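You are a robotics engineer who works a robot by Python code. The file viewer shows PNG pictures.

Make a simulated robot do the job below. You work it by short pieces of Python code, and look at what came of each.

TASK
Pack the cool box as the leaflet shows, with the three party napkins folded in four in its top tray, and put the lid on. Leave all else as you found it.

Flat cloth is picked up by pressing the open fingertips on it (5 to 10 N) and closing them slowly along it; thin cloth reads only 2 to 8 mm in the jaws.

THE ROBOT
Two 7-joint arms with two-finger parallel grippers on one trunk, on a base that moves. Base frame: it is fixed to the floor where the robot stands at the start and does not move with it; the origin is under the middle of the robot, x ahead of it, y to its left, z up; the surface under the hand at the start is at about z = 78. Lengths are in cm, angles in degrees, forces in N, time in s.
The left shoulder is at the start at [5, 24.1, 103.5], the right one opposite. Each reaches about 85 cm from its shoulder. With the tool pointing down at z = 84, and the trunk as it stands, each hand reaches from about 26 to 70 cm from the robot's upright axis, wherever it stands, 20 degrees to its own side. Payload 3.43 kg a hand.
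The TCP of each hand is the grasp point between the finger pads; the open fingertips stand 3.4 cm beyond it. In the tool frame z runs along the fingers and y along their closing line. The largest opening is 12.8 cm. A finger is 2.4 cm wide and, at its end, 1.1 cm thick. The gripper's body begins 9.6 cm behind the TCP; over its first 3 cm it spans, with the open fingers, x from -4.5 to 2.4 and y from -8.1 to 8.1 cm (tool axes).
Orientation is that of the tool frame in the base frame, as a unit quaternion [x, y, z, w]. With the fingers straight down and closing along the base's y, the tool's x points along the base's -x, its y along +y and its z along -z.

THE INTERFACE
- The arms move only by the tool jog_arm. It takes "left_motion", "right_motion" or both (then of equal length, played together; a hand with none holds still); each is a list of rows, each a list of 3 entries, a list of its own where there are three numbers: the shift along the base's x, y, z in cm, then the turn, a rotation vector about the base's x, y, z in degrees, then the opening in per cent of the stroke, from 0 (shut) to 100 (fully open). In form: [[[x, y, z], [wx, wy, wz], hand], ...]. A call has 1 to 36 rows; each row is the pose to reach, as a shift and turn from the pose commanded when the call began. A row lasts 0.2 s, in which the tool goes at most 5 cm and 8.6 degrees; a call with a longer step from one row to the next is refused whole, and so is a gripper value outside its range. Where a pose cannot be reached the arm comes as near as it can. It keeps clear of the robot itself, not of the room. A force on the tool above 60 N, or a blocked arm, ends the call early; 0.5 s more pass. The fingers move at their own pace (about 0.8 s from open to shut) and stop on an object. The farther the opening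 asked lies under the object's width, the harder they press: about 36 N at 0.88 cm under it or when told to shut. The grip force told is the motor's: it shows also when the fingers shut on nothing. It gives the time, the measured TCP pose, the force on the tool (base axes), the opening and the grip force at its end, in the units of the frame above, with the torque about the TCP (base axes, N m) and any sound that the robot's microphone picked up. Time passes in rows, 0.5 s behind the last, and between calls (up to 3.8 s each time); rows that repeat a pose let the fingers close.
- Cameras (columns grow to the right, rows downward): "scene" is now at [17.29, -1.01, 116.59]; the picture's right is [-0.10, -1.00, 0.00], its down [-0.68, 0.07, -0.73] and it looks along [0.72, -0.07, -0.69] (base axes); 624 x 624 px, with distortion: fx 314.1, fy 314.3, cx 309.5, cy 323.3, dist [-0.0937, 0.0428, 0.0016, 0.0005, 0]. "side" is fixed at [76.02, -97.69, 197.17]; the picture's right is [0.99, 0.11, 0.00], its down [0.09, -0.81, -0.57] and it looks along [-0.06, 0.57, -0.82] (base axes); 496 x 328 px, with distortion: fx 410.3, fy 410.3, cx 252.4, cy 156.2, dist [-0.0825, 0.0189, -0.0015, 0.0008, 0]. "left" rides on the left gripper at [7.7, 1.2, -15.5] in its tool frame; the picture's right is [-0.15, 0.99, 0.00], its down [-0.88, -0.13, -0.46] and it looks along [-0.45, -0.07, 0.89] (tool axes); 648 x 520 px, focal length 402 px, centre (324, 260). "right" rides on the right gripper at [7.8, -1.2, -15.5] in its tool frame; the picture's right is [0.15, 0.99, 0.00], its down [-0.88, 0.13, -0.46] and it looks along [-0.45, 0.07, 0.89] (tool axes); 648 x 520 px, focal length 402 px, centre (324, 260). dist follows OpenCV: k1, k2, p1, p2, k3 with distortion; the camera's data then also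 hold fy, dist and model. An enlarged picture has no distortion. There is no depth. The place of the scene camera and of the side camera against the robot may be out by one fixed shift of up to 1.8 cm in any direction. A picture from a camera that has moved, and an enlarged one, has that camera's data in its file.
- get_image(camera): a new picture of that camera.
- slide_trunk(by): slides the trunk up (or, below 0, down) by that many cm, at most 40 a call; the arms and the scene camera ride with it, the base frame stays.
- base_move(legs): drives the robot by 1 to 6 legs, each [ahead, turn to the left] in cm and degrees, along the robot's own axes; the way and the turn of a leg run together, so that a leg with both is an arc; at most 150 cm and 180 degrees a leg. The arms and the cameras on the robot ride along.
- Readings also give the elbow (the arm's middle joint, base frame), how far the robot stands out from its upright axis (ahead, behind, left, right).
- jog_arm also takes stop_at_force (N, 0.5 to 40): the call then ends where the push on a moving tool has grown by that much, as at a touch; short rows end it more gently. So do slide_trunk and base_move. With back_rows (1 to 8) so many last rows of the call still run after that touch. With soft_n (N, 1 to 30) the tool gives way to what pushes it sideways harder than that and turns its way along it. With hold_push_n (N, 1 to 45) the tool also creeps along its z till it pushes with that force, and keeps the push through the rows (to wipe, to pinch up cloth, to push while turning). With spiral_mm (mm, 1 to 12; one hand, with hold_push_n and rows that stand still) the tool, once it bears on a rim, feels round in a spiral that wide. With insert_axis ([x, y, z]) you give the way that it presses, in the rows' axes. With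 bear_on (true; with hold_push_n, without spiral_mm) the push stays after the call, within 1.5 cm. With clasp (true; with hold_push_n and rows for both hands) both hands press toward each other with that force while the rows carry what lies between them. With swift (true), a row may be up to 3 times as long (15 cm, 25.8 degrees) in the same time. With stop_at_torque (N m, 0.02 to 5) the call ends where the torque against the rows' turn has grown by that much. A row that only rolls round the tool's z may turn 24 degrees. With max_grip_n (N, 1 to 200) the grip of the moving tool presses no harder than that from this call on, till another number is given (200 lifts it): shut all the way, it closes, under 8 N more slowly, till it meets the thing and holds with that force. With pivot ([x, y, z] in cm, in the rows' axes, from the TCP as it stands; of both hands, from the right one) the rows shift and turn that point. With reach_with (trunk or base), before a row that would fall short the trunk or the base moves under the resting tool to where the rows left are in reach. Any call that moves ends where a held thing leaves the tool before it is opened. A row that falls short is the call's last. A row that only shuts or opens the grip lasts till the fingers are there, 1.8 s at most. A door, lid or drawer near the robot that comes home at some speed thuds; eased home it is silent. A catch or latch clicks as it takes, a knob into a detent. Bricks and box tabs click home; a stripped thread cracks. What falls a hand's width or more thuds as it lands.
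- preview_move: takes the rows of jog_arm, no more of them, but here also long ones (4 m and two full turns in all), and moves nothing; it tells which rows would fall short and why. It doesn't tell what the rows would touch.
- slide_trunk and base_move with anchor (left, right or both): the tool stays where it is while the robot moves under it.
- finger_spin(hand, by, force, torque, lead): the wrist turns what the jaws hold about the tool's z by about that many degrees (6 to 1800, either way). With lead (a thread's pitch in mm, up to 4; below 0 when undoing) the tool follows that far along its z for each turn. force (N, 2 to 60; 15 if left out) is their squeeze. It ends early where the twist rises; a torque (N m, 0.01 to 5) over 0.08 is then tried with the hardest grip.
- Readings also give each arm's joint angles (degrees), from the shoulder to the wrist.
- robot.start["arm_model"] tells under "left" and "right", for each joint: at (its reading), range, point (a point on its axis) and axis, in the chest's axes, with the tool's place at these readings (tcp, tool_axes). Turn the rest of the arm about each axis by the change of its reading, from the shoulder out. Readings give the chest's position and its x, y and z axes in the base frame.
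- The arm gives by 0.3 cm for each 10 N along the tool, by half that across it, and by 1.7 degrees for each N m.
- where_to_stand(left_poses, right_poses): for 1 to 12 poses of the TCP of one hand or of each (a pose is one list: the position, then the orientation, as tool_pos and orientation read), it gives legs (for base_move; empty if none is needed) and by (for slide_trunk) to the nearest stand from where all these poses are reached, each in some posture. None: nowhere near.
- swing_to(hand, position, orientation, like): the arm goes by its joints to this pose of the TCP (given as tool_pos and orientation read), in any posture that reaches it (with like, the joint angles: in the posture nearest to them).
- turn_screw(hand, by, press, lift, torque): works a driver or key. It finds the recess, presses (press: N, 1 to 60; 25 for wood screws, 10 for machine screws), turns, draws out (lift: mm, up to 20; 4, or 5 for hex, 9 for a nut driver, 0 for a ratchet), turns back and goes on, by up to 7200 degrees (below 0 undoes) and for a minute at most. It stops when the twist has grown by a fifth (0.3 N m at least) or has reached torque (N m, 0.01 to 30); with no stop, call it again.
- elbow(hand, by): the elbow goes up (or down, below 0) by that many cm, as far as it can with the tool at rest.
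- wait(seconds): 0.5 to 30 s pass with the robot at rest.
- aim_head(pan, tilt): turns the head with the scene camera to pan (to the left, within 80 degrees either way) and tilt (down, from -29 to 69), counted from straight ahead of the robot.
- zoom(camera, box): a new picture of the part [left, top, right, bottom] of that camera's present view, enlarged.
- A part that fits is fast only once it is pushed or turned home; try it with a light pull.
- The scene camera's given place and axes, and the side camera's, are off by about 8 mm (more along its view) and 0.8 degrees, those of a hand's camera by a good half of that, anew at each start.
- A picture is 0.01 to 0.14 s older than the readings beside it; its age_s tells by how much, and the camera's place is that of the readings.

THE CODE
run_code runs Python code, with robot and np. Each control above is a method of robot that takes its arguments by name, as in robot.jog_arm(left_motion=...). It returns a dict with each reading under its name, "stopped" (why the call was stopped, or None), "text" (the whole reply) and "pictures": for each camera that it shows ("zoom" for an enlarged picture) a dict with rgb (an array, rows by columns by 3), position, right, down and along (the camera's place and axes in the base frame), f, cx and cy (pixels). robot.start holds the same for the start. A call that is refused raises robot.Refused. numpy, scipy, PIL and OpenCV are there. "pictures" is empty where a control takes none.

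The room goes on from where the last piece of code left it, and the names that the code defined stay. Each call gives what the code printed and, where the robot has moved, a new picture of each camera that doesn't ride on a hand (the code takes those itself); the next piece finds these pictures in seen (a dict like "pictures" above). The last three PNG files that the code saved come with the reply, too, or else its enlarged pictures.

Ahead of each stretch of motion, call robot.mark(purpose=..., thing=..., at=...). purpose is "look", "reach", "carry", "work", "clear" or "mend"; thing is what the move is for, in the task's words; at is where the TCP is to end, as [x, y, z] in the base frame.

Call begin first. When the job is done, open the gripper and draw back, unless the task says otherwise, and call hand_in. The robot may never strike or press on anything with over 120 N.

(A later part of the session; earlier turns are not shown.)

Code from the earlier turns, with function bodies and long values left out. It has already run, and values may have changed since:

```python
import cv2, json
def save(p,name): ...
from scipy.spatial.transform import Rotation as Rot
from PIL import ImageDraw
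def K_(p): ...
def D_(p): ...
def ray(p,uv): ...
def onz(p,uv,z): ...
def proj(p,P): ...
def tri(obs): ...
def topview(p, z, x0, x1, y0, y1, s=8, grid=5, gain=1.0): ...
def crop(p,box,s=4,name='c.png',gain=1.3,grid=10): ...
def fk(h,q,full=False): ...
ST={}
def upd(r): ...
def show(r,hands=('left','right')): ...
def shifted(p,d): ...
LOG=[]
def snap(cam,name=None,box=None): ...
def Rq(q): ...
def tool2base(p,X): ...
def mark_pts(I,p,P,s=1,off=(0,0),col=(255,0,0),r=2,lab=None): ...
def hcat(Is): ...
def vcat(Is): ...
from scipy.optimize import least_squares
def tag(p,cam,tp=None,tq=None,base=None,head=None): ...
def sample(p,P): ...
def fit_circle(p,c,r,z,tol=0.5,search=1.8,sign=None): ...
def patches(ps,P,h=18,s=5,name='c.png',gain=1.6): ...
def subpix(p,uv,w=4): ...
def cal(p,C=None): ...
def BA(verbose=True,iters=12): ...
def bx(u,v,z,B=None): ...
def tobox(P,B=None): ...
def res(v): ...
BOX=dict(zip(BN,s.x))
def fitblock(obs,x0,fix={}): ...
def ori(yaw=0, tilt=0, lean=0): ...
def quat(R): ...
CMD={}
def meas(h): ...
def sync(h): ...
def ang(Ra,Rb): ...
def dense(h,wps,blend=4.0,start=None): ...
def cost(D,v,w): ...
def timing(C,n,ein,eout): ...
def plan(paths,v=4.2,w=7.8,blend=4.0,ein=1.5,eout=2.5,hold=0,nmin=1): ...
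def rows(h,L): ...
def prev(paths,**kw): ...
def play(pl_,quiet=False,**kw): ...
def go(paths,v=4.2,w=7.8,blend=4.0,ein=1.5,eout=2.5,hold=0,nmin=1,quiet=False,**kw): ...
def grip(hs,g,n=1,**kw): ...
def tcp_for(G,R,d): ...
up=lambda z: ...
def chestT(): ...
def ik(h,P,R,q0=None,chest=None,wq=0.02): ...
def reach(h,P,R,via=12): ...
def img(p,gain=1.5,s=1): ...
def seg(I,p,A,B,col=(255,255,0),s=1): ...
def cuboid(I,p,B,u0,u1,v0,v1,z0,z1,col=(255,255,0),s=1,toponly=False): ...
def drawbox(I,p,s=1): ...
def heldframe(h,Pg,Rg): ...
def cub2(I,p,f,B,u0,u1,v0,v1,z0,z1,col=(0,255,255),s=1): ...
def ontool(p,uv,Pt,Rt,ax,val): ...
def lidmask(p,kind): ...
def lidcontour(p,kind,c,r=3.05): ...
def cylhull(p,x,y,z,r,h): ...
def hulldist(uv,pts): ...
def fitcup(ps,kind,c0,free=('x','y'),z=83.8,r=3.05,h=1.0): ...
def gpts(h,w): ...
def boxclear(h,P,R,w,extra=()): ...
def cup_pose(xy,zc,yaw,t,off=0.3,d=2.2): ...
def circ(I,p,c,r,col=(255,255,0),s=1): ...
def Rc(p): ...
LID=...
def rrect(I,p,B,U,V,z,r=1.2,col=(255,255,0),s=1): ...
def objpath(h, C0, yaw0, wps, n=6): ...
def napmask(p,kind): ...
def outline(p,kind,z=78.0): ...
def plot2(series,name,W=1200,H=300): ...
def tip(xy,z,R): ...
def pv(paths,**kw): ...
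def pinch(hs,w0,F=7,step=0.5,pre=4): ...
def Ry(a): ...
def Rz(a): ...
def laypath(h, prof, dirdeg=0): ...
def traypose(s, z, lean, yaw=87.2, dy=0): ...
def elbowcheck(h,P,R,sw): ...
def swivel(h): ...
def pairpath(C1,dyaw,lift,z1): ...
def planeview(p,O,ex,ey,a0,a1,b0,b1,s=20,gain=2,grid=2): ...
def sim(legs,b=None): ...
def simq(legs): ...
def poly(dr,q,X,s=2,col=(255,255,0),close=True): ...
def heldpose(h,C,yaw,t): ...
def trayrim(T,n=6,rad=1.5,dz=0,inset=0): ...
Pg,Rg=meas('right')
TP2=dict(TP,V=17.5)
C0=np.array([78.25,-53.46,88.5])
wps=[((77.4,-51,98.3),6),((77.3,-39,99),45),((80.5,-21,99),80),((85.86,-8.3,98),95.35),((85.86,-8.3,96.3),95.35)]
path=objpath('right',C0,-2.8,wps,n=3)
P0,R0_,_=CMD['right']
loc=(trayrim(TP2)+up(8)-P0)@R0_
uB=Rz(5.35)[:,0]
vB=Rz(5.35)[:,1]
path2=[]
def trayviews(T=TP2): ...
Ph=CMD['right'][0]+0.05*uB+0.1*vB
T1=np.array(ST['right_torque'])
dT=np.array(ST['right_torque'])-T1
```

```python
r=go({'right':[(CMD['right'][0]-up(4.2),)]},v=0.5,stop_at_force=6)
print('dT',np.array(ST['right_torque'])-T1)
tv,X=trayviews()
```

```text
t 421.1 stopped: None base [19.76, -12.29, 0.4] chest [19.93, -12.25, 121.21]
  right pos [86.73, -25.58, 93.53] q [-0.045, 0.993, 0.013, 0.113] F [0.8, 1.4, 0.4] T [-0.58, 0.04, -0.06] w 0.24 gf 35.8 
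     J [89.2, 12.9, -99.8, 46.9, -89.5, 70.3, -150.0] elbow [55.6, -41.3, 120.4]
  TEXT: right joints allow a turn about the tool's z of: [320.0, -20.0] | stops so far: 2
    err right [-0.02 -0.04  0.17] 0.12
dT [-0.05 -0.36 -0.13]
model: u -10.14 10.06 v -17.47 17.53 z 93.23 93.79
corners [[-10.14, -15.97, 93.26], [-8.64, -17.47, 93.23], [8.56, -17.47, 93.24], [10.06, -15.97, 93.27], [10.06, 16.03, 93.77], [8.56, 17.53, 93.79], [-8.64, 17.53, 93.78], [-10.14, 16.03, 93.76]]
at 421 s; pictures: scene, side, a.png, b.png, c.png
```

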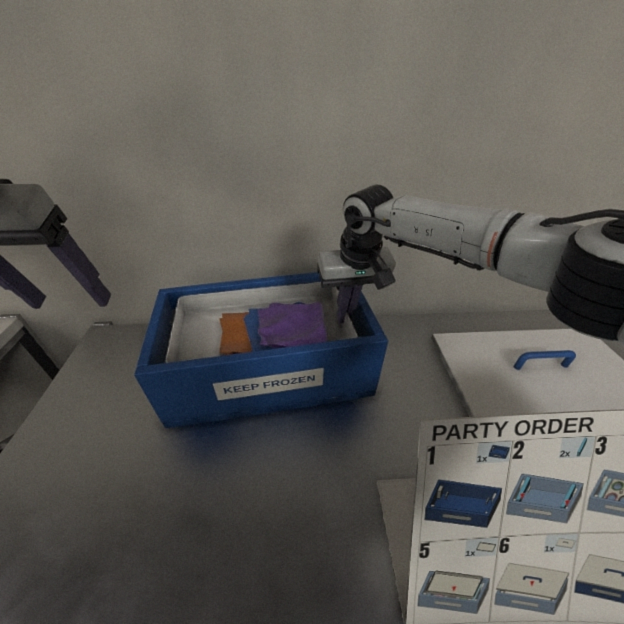

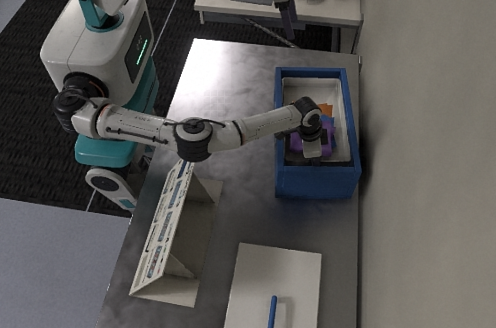

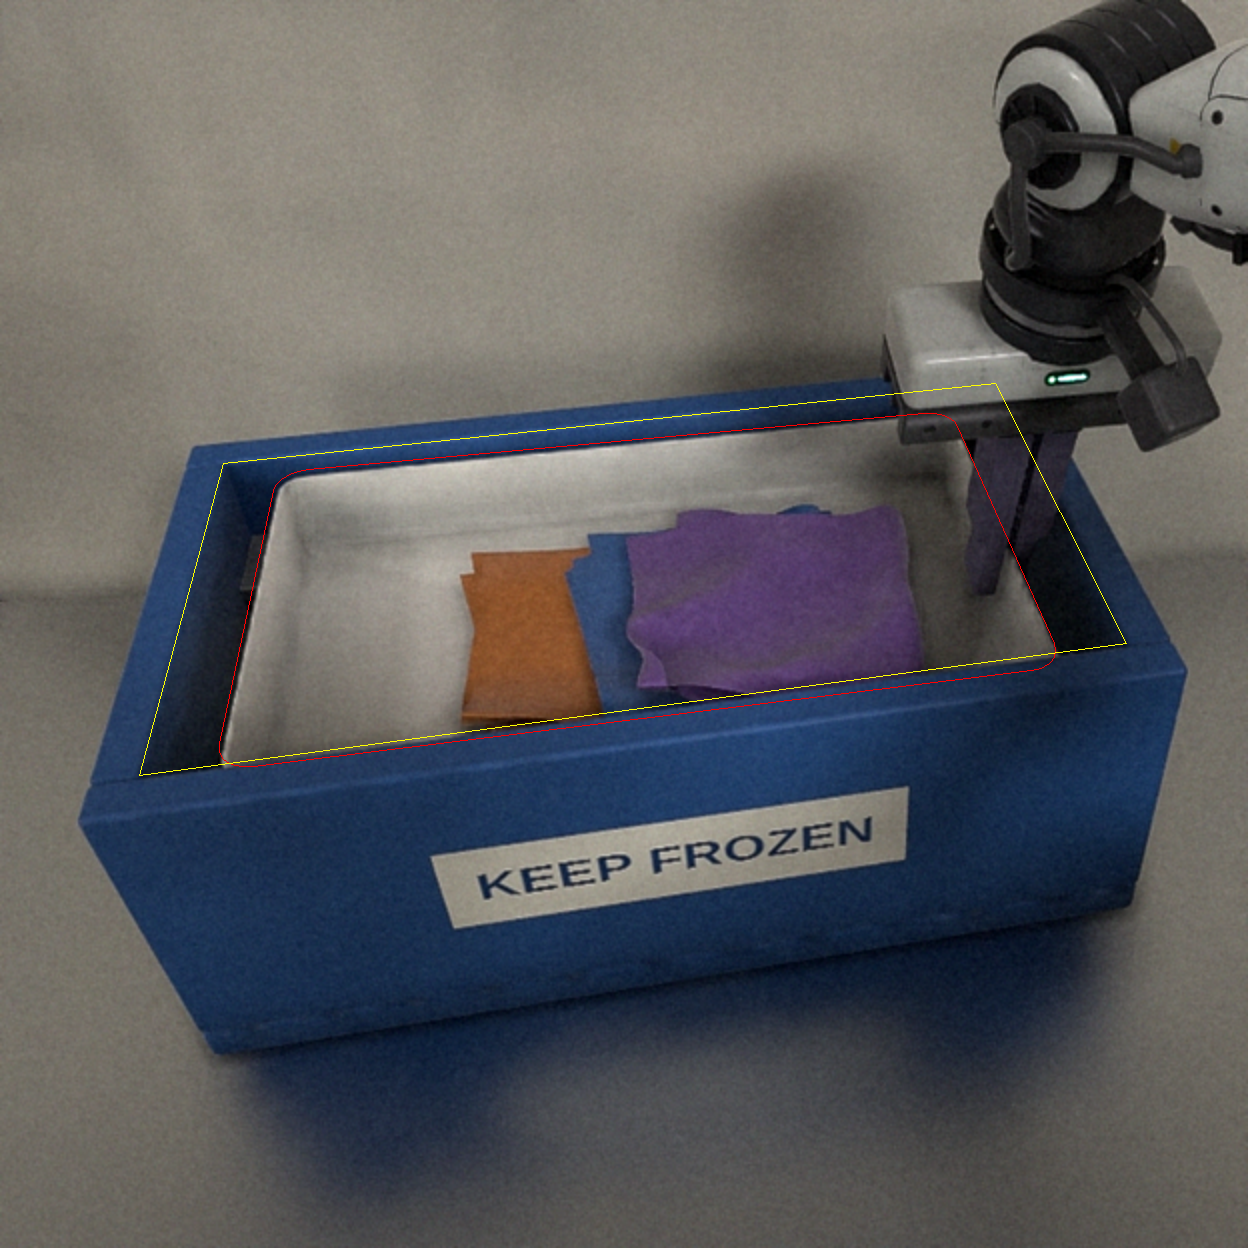

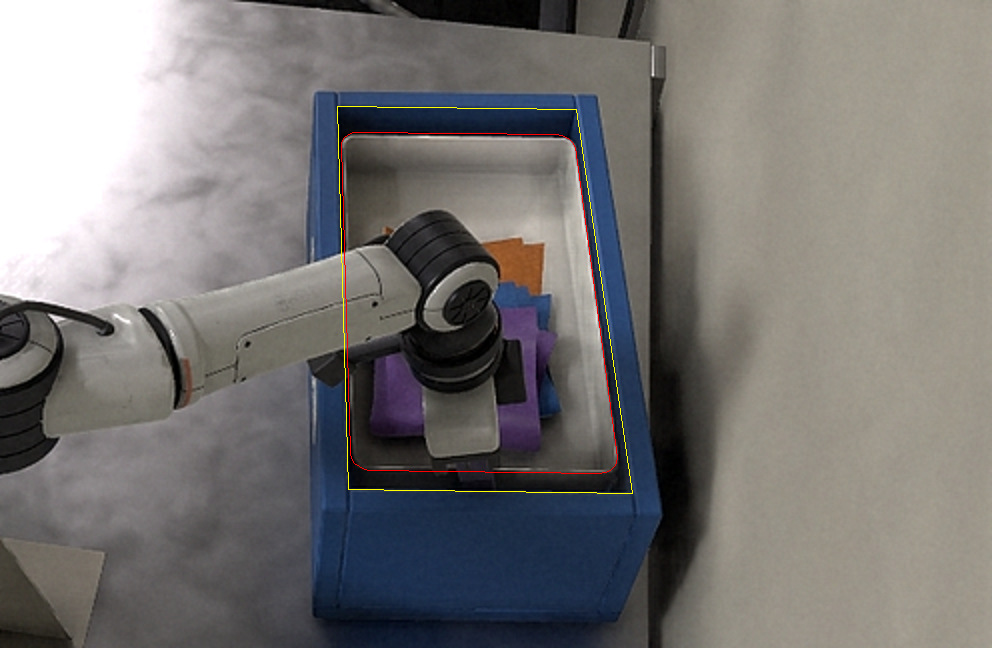

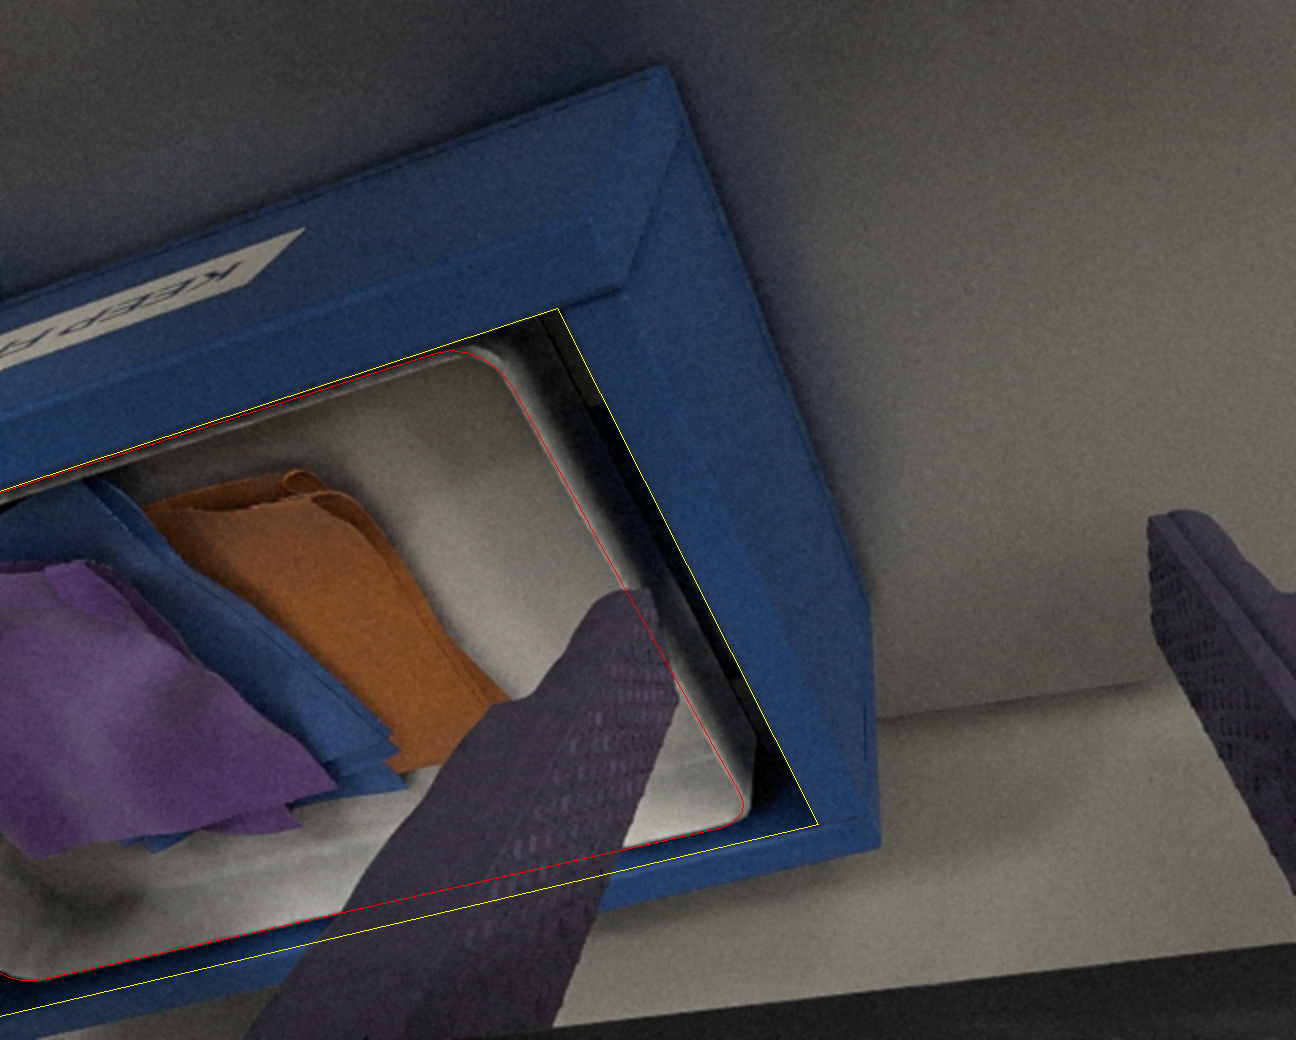

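```python
print(LID)
zs=snap('scene',box=[420,280,624,484]);zd=snap('side',box=[205,228,355,328]);zh=snap('scene',box=[505,325,585,405])
Lc=dict(cx=77.45,cy=-71.2,yaw=-3)
for p,n in((zs,'a'),(zd,'b')):
    I=img(p,1.4,2);dr=ImageDraw.Draw(I);poly(dr,cal(p),[bx(u,v,80.5,Lc) for u,v in[(-12.5,-22),(-12.5,22),(12.5,22),(12.5,-22)]],col=(255,0,0))
    poly(dr,cal(p),[bx(0,v,z,Lc) for v,z in[(-6,80.5),(-6,85.2),(6,85.2),(6,80.5)]],col=(255,0,0),close=False);I.save(n+'.png')
I=img(zh,1.6,2);dr=ImageDraw.Draw(I);poly(dr,cal(zh),[bx(0,v,z,Lc) for v,z in[(-6,80.5),(-6,85.2),(6,85.2),(6,80.5)]],col=(255,0,0),close=False);I.save('c.png')
```

```text
{'cx': 77.45, 'cy': -71.2, 'yaw': np.float64(-3.011453117980475), 'U': np.float64(12.57464985486736), 'V': np.float64(21.75869401952874), 'zt': 80.5}
at 421 s; pictures: a.png, b.png, c.png
```

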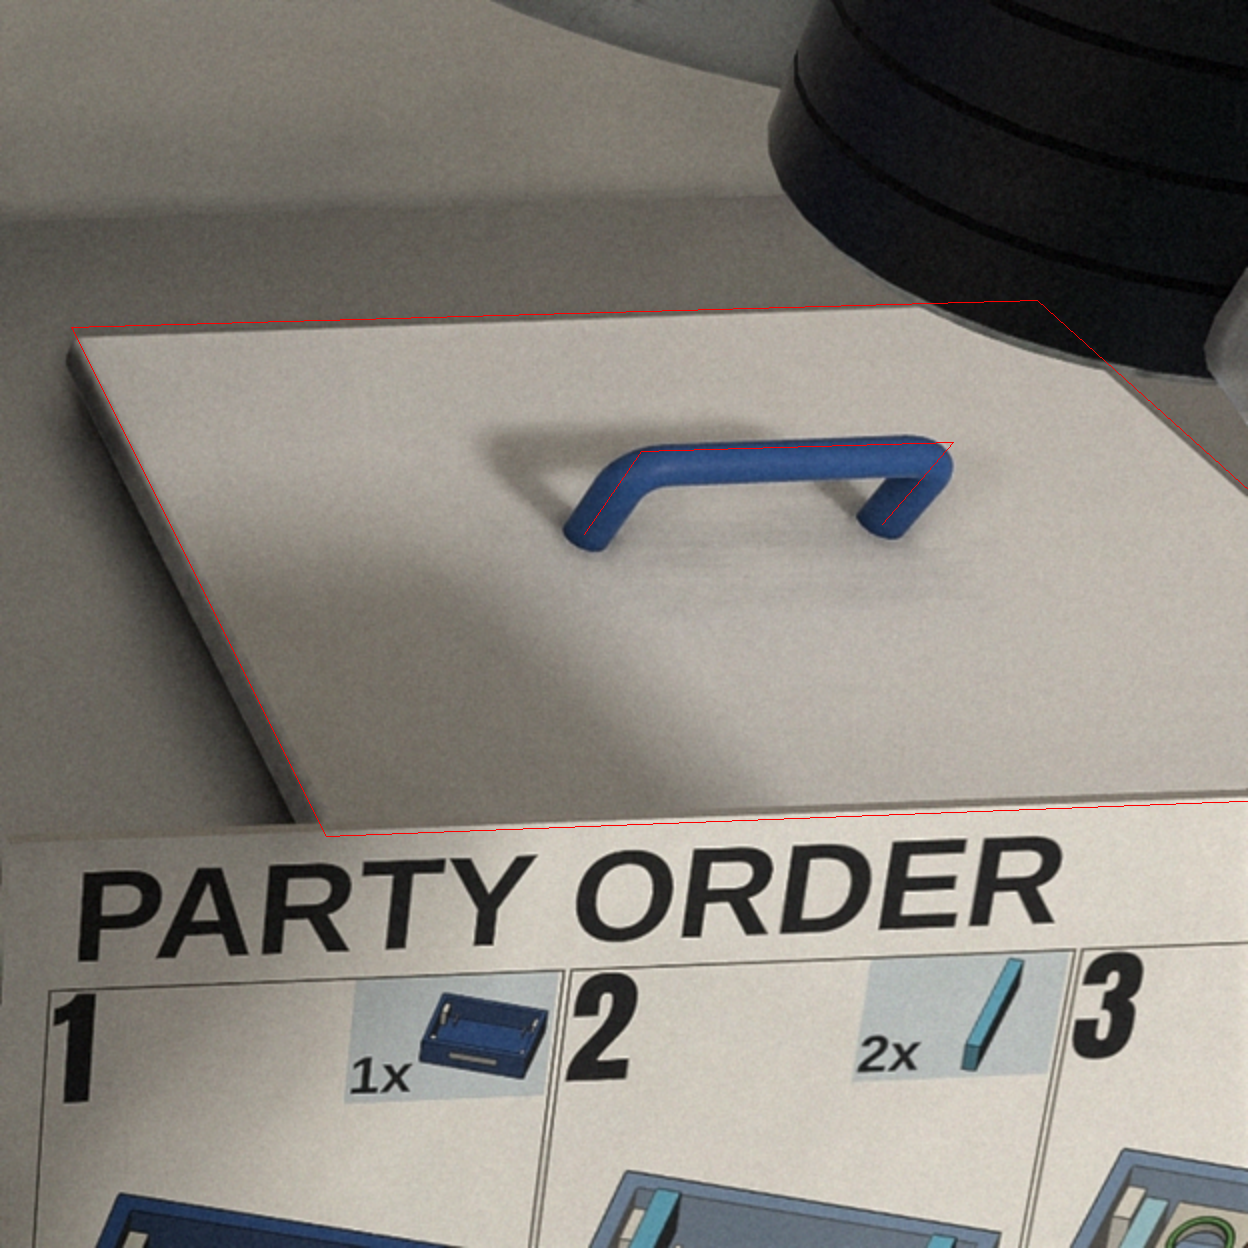

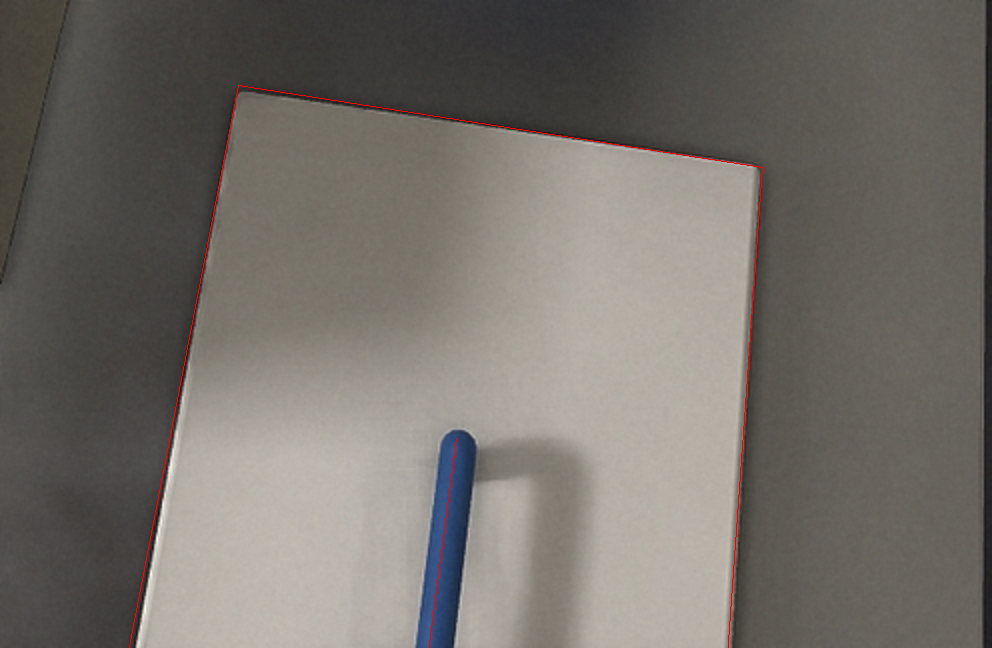

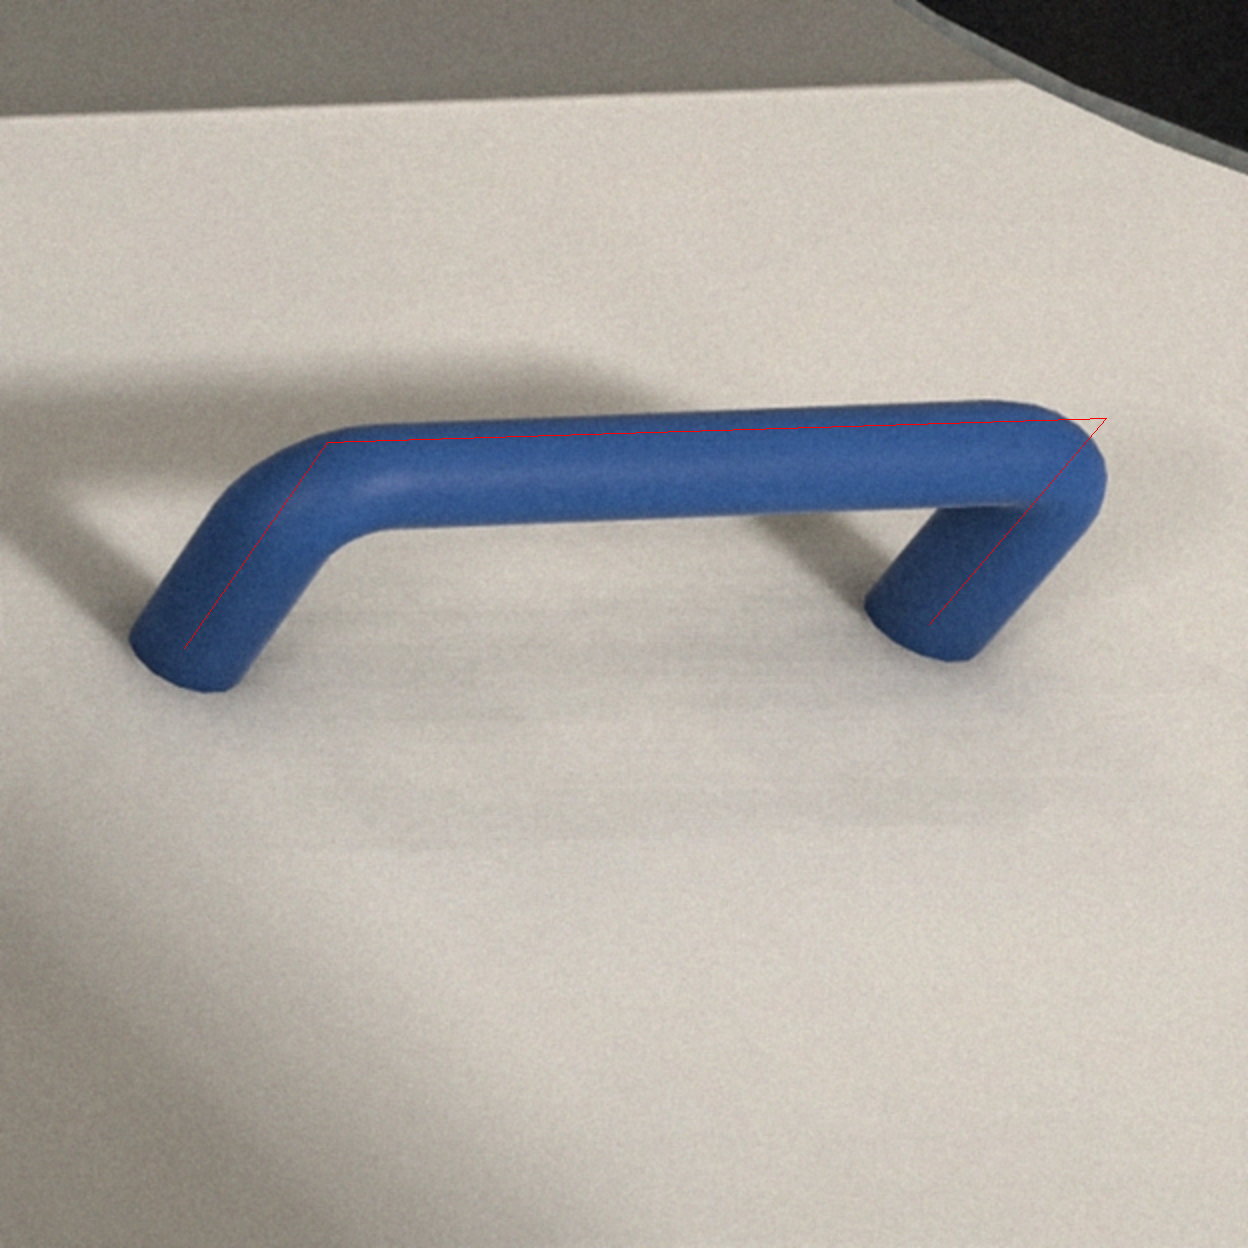

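```python
def handle_line(H,n=60):
    L,zb,rb=H['L'],H['zb'],2.0;pts=[(-L,z) for z in np.linspace(H['z0'],zb-rb,8)]
    pts+=[(-L+rb-rb*np.cos(a),zb-rb+rb*np.sin(a)) for a in np.linspace(0,np.pi/2,10)]+[(v,zb) for v in np.linspace(-L+rb,L-rb,30)]
    pts+=[(-v,z) for v,z in pts[:18][::-1]]
    return np.array([bx(0,v,z,H) for v,z in pts])
def bluecontour(p,H):
    q=cal(p);im=cv2.GaussianBlur(p['rgb'].astype(np.float32),(0,0),1.0)
    m=((im[...,2]-im[...,0])/(im.sum(2)+10)>0.10).astype(np.uint8)
    uv=proj(q,handle_line(H));n,lab=cv2.connectedComponents(m);Hh,Ww=m.shape
    ids=[lab[int(v),int(u)] for u,v in uv if 0<=u<Ww and 0<=v<Hh];ids=[i for i in ids if i>0];k=np.bincount(ids).argmax()
    c=max(cv2.findContours((lab==k).astype(np.uint8),cv2.RETR_EXTERNAL,cv2.CHAIN_APPROX_NONE)[0],key=len)[:,0].astype(float)
    c=c[(c[:,0]>2)&(c[:,0]<Ww-3)&(c[:,1]>2)&(c[:,1]<Hh-3)]
    return q,np.array([ray(q,x) for x in c[::max(1,len(c)//150)]])
def fithandle(ps,H,free=('cx','cy','yaw','zb','r','L')):
    D=[bluecontour(p,H) for p in ps]
    def res(v):
        W=dict(H);W.update(zip(free,v));X=handle_line(W);A,B=X[:-1],X[1:];Xd=np.concatenate([A+(B-A)*t for t in(0,.25,.5,.75)]);out=[]
        for q,d in D:
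            Y=Xd-np.array(q['position']);out.append(np.linalg.norm(np.cross(Y[None],d[:,None]),axis=2).min(1)-W['r'])
        return np.concatenate(out)
    s=least_squares(res,[H[k] for k in free],loss='cauchy',f_scale=0.05,diff_step=1e-4);W=dict(H);W.update(zip(free,s.x))
    print({k:round(float(v),2) for k,v in W.items()},'med',np.median(np.abs(s.fun)).round(3));return W
H0=dict(cx=77.45,cy=-71.25,yaw=-3,zb=84.55,r=0.8,L=6,z0=80.6)
olds=[p for p in LOG if p['cam']=='scene' and p['base'] and abs(p['base'][0]-13.98)<.05 and abs(p['f']-314.1*624/200)<40]
HD=fithandle([zh,zd],H0)
print([p['id'] for p in olds])
full=[p for p in LOG if p['cam']=='scene' and p['base'] and abs(p['base'][0]-13.98)<.05 and abs(p['f']-314.1)<2]
HD2=fithandle([zh,zd,full[-1]],H0)
for lean in(20,24,28):
    Rl=ori(-93,0,lean);Pl=np.array([HD['cx'],HD['cy'],HD['zb']])-1.4*Rl[:,2]
    Rl2=ori(-84.65,0,lean);Pl2=np.array([BOX['cx'],BOX['cy'],HD['zb']+15.5])-1.4*Rl2[:,2]
    print(lean,[elbowcheck('right',Pl,Rl,s)[:5] for s in(5,20)],ik('right',Pl,Rl)[0].round(),ik('right',Pl2,Rl2)[0].round(),ik('right',Pl2,Rl2)[4])
```

```text
{'cx': 77.58, 'cy': -71.18, 'yaw': -2.35, 'zb': 84.34, 'r': 0.72, 'L': 6.24, 'z0': 80.6} med 0.029
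[79, 109]
{'cx': 77.57, 'cy': -71.21, 'yaw': -2.4, 'zb': 84.37, 'r': 0.71, 'L': 6.22, 'z0': 80.6} med 0.033
20 [('d 57.5', 'fore', np.float64(7.9), 'upper', np.float64(15.2)), ('d 57.5', 'fore', np.float64(9.4), 'upper', np.float64(16.7))] [  77.   60.  -98.   47.  -77.   52. -103.] [ 95.  -9. -99.  37. -92.  73. -47.] 59.1
24 [('d 56.3', 'fore', np.float64(7.1), 'upper', np.float64(16.4)), ('d 56.3', 'fore', np.float64(8.6), 'upper', np.float64(17.8))] [  77.   63.  -99.   53.  -77.   46. -101.] [ 95.  -5. -98.  47. -99.  71. -40.] 57.6
28 [('d 55.3', 'fore', np.float64(6.1), 'upper', np.float64(17.4)), ('d 55.3', 'fore', np.float64(7.6), 'upper', np.float64(18.7))] [  76.   66. -100.   58.  -77.   40. -100.] [  93.   -2.  -95.   54. -107.   71.  -35.] 56.1
at 421 s; pictures: none, as the robot has not moved
```

```python
Pr,Rr_=meas('right');Pr=Pr+0.08*vB
robot.mark(purpose='clear',thing='top tray',at=[float(v) for v in Pr+up(9)])
r=play({'right':[[Pr,CMD['right'][1],1.22]]*2})
Rl=ori(-92.5,0,21);Gl=np.array([77.57,-71.2,84.37]);Pl=Gl-1.4*Rl[:,2]
r=go({'right':[(Pr+up(7.5),CMD['right'][1],1.22)]},v=2.0,eout=0.5)
z2=snap('right');img(z2,1.6,1).save('a.png')
path=[(np.array([82,-42,104.]),ori(-35,10,10),3.0),(Pl+np.array([-2,2,14]),Rl,3.8),(Pl-6*Rl[:,2],Rl,3.8)]
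print(pv({'right':path+[(Pl,)]}))
for q in path:print(elbowcheck('right',q[0],q[1],5))
```

```text
t 421.6 stopped: None base [19.75, -12.29, 0.4] chest [19.93, -12.25, 121.2]
  right pos [86.73, -25.48, 93.54] q [-0.045, 0.993, 0.011, 0.113] F [0.8, 0.1, -1.8] T [0.06, 0.1, -0.03] w 1.23 gf 0.1 
     J [89.2, 12.6, -100.0, 46.8, -89.6, 70.4, -149.9] elbow [55.7, -41.2, 120.4]
  TEXT: right joints allow a turn about the tool's z of: [320.0, -20.0] | stops so far: 2
    err right [0.01 0.02 0.01] 0.16
t 423.7 stopped: None base [19.75, -12.29, 0.4] chest [19.93, -12.26, 121.2]
  right pos [86.71, -25.47, 101.02] q [-0.045, 0.993, 0.013, 0.113] F [1.7, 0.5, -1.8] T [-0.13, 0.34, -0.09] w 1.23 gf 0.0 
     J [95.9, 13.2, -97.5, 47.6, -87.3, 77.5, -150.5] elbow [55.5, -41.5, 124.1]
  TEXT: right joints allow a turn about the tool's z of: [320.0, -20.0] | stops so far: 2
    err right [-0.01  0.03 -0.01] 0.12
(11, 'every row is in reach')
('d 52.1', 'fore', np.float64(21.4), 'upper', np.float64(21.5), 'hand', np.float64(28.1))
('d 52.8', 'fore', np.float64(18.0), 'upper', np.float64(23.7), 'hand', np.float64(20.4))
('d 54.4', 'fore', np.float64(11.5), 'upper', np.float64(20.0), 'hand', np.float64(17.4))
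at 424 s; pictures: scene, side, a.png
```

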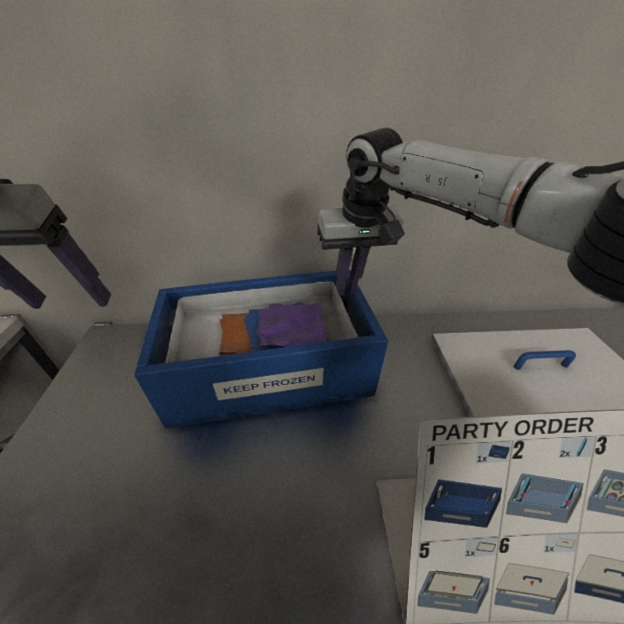

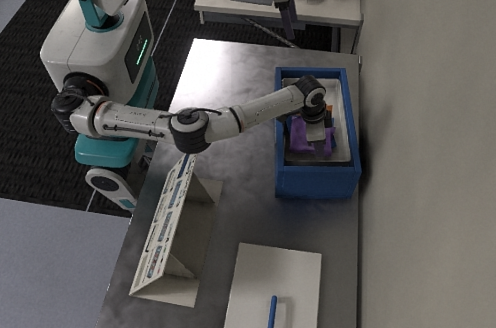

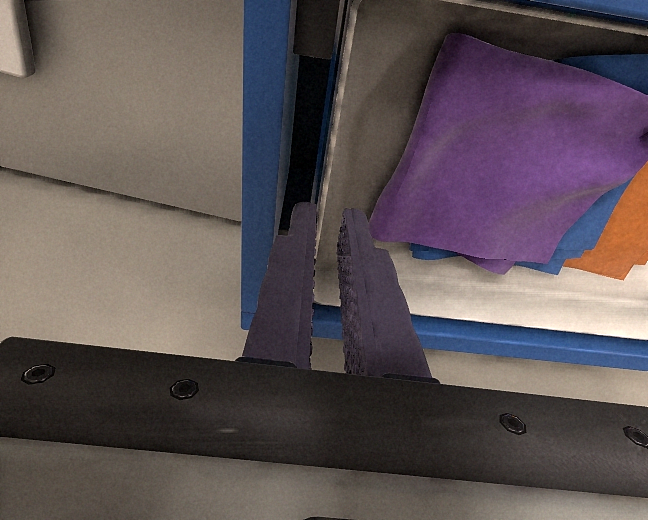

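```python
TS=dict(cx=bx(-0.04,0.03,0)[0],cy=bx(-0.04,0.03,0)[1],yaw=5.35,U=10.1,V=17.5,zt=93.2)
ps=[snap('scene',box=[150,230,390,470]),snap('right',box=[230,0,648,380]),snap('left',box=[0,60,380,400])]
for p,n in zip(ps,'abc'):
    I=img(p,1.5,2);dr=ImageDraw.Draw(I);poly(dr,cal(p),trayrim(TS),col=(255,0,0));I.save(n+'.png')
```

```text
at 424 s; pictures: a.png, b.png, c.png
```

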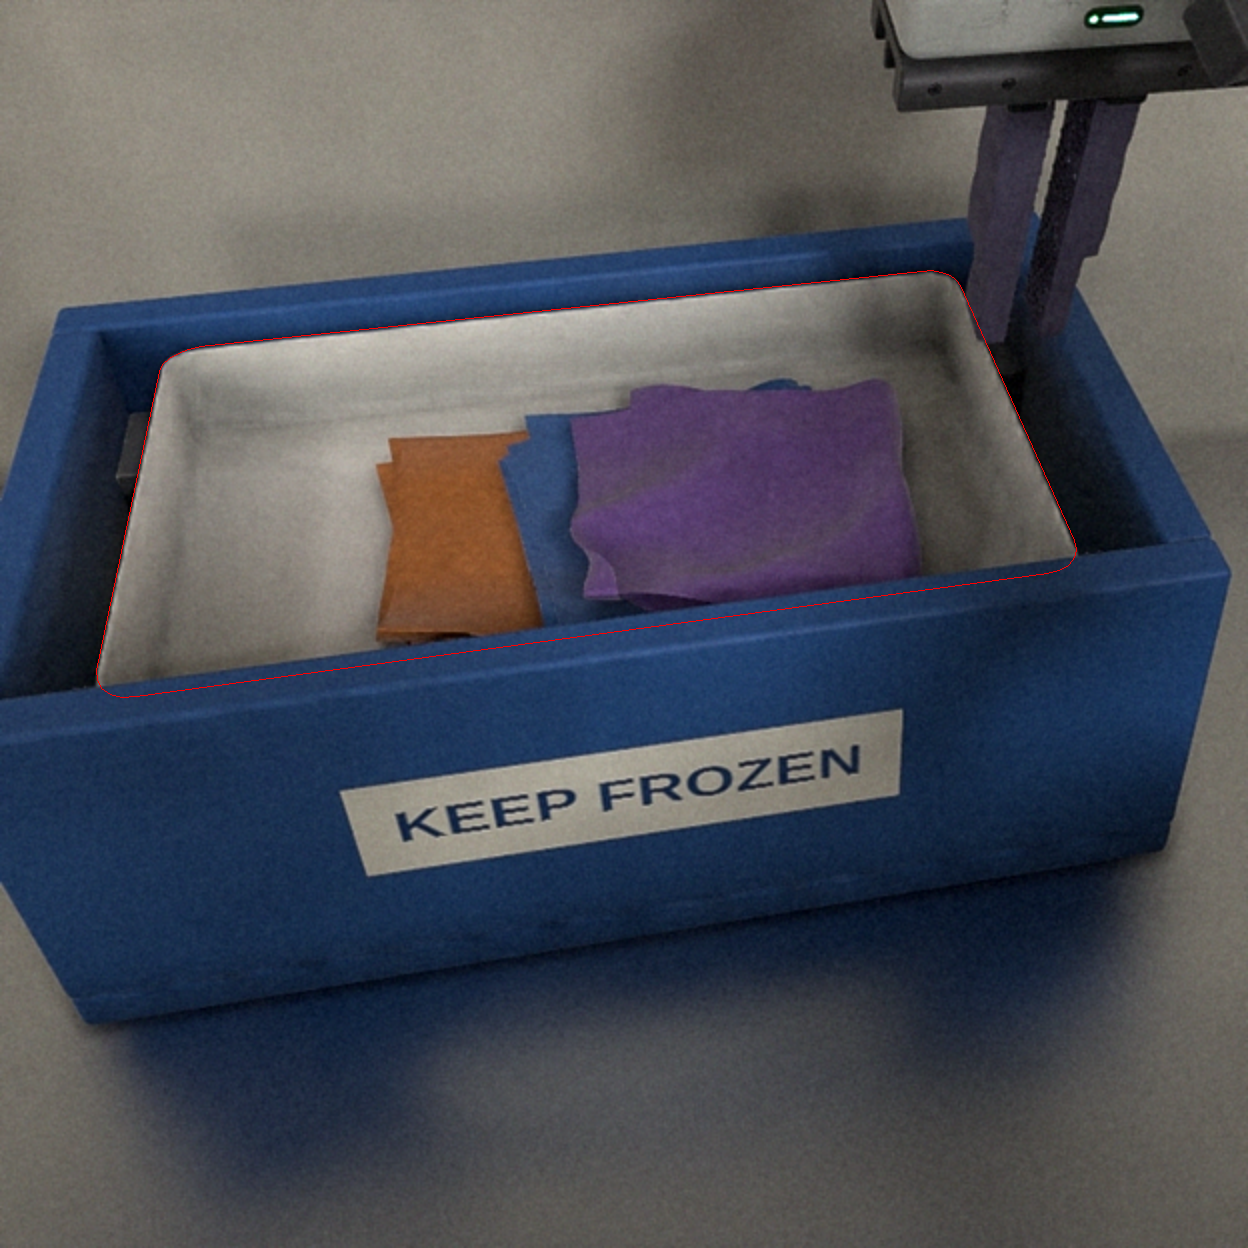

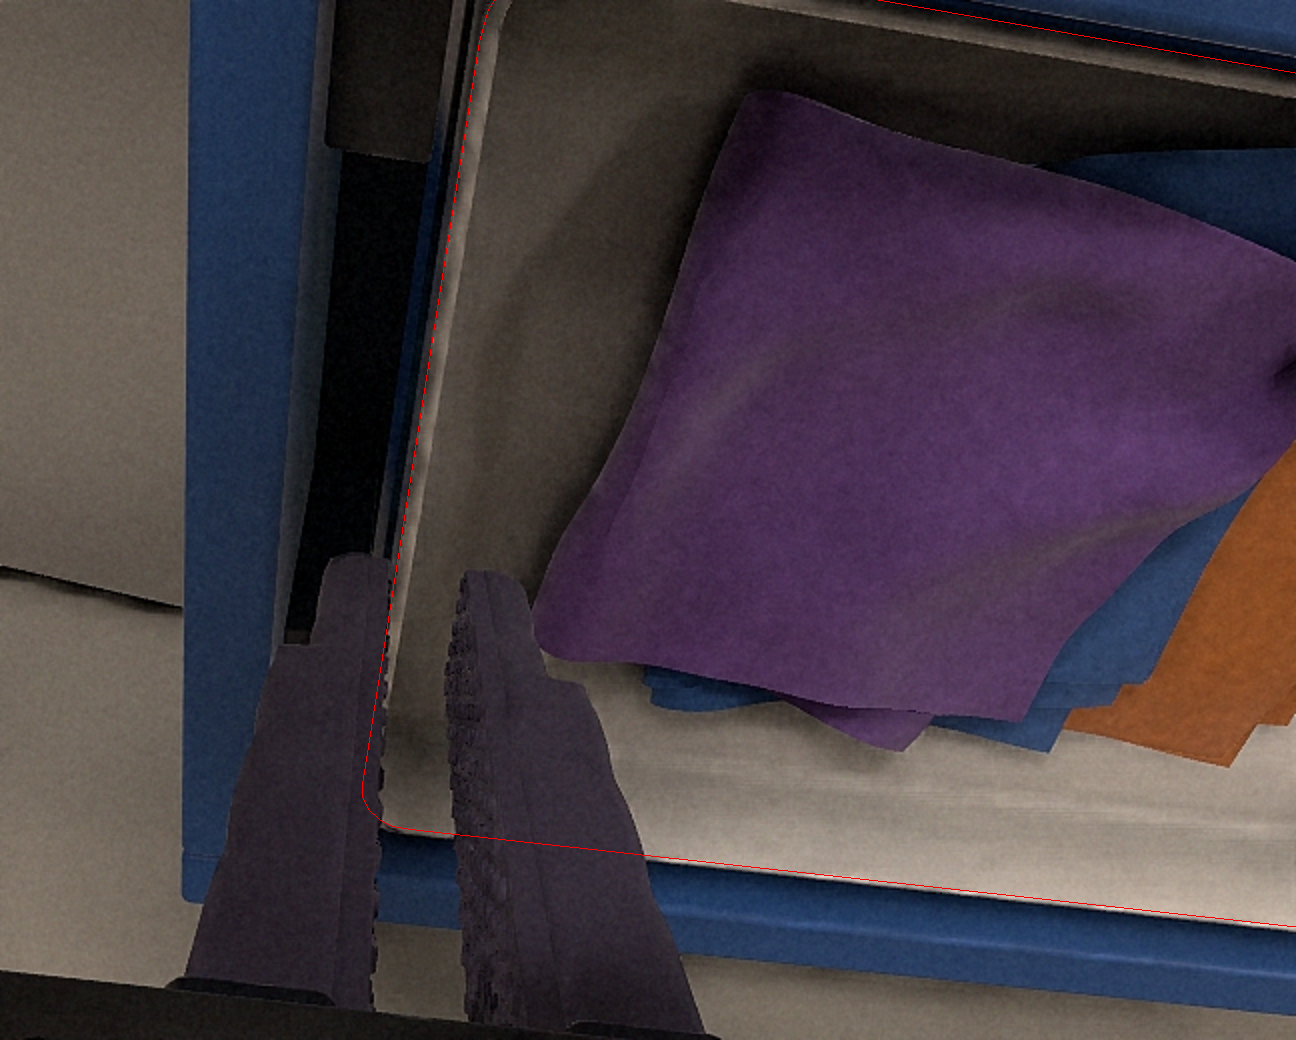

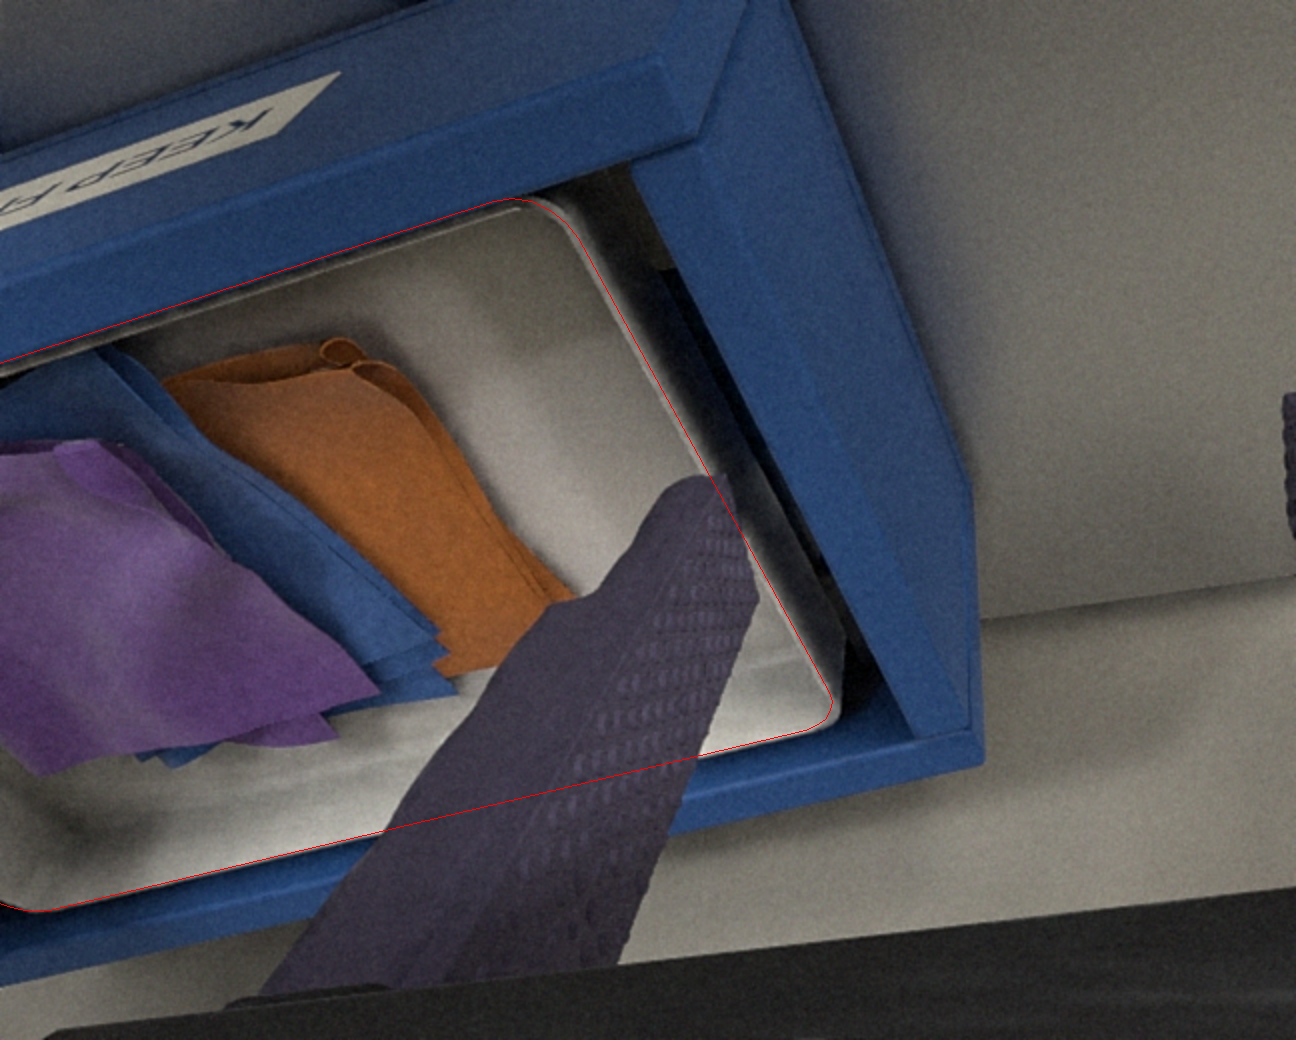

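```python
robot.mark(purpose='reach',thing='lid',at=[float(v) for v in Pl])
r=go({'right':path},v=4.0,w=7.8)
print(swivel('right'),elbowcheck('right',Pl,Rl,swivel('right')))
z2=snap('right');I=img(z2,1.4,2);dr=ImageDraw.Draw(I)
Lc=dict(cx=77.57,cy=-71.2,yaw=-2.5)
poly(dr,cal(z2),[bx(u,v,80.4,Lc) for u,v in[(-12.5,-22),(-12.5,0),(-12.5,10),(-12.5,22),(0,22),(12.5,22),(12.5,10),(12.5,0),(12.5,-22)]],col=(255,0,0));poly(dr,cal(z2),handle_line(HD2),col=(255,0,0),close=False);I.save('a.png')
HD3=fithandle([zh,zd,full[-1],z2],HD2)
```

```text
t 427.3 stopped: None base [19.75, -12.29, 0.4] chest [19.93, -12.26, 121.1]
  right pos [74.97, -71.12, 91.26] q [0.71, 0.68, 0.125, 0.131] F [0.1, -0.3, -0.7] T [0.08, 0.01, 0.05] w 3.87 gf 0.1 
     J [86.6, 69.0, -101.2, 61.3, -81.6, 56.1, -96.8] elbow [37.9, -64.6, 119.9]
  TEXT: right joints allow a turn about the tool's z of: [270.0, -70.0] | stops so far: 2
    err right [ 0.05 -0.04 -0.02] 0.14
11.7 ('d 57.2', 'fore', np.float64(8.4), 'upper', np.float64(16.2), 'hand', np.float64(17.7))
{'cx': 77.59, 'cy': -71.25, 'yaw': -2.25, 'zb': 84.42, 'r': 0.7, 'L': 6.21, 'z0': 80.6} med 0.045
at 427 s; pictures: scene, side, a.png
```

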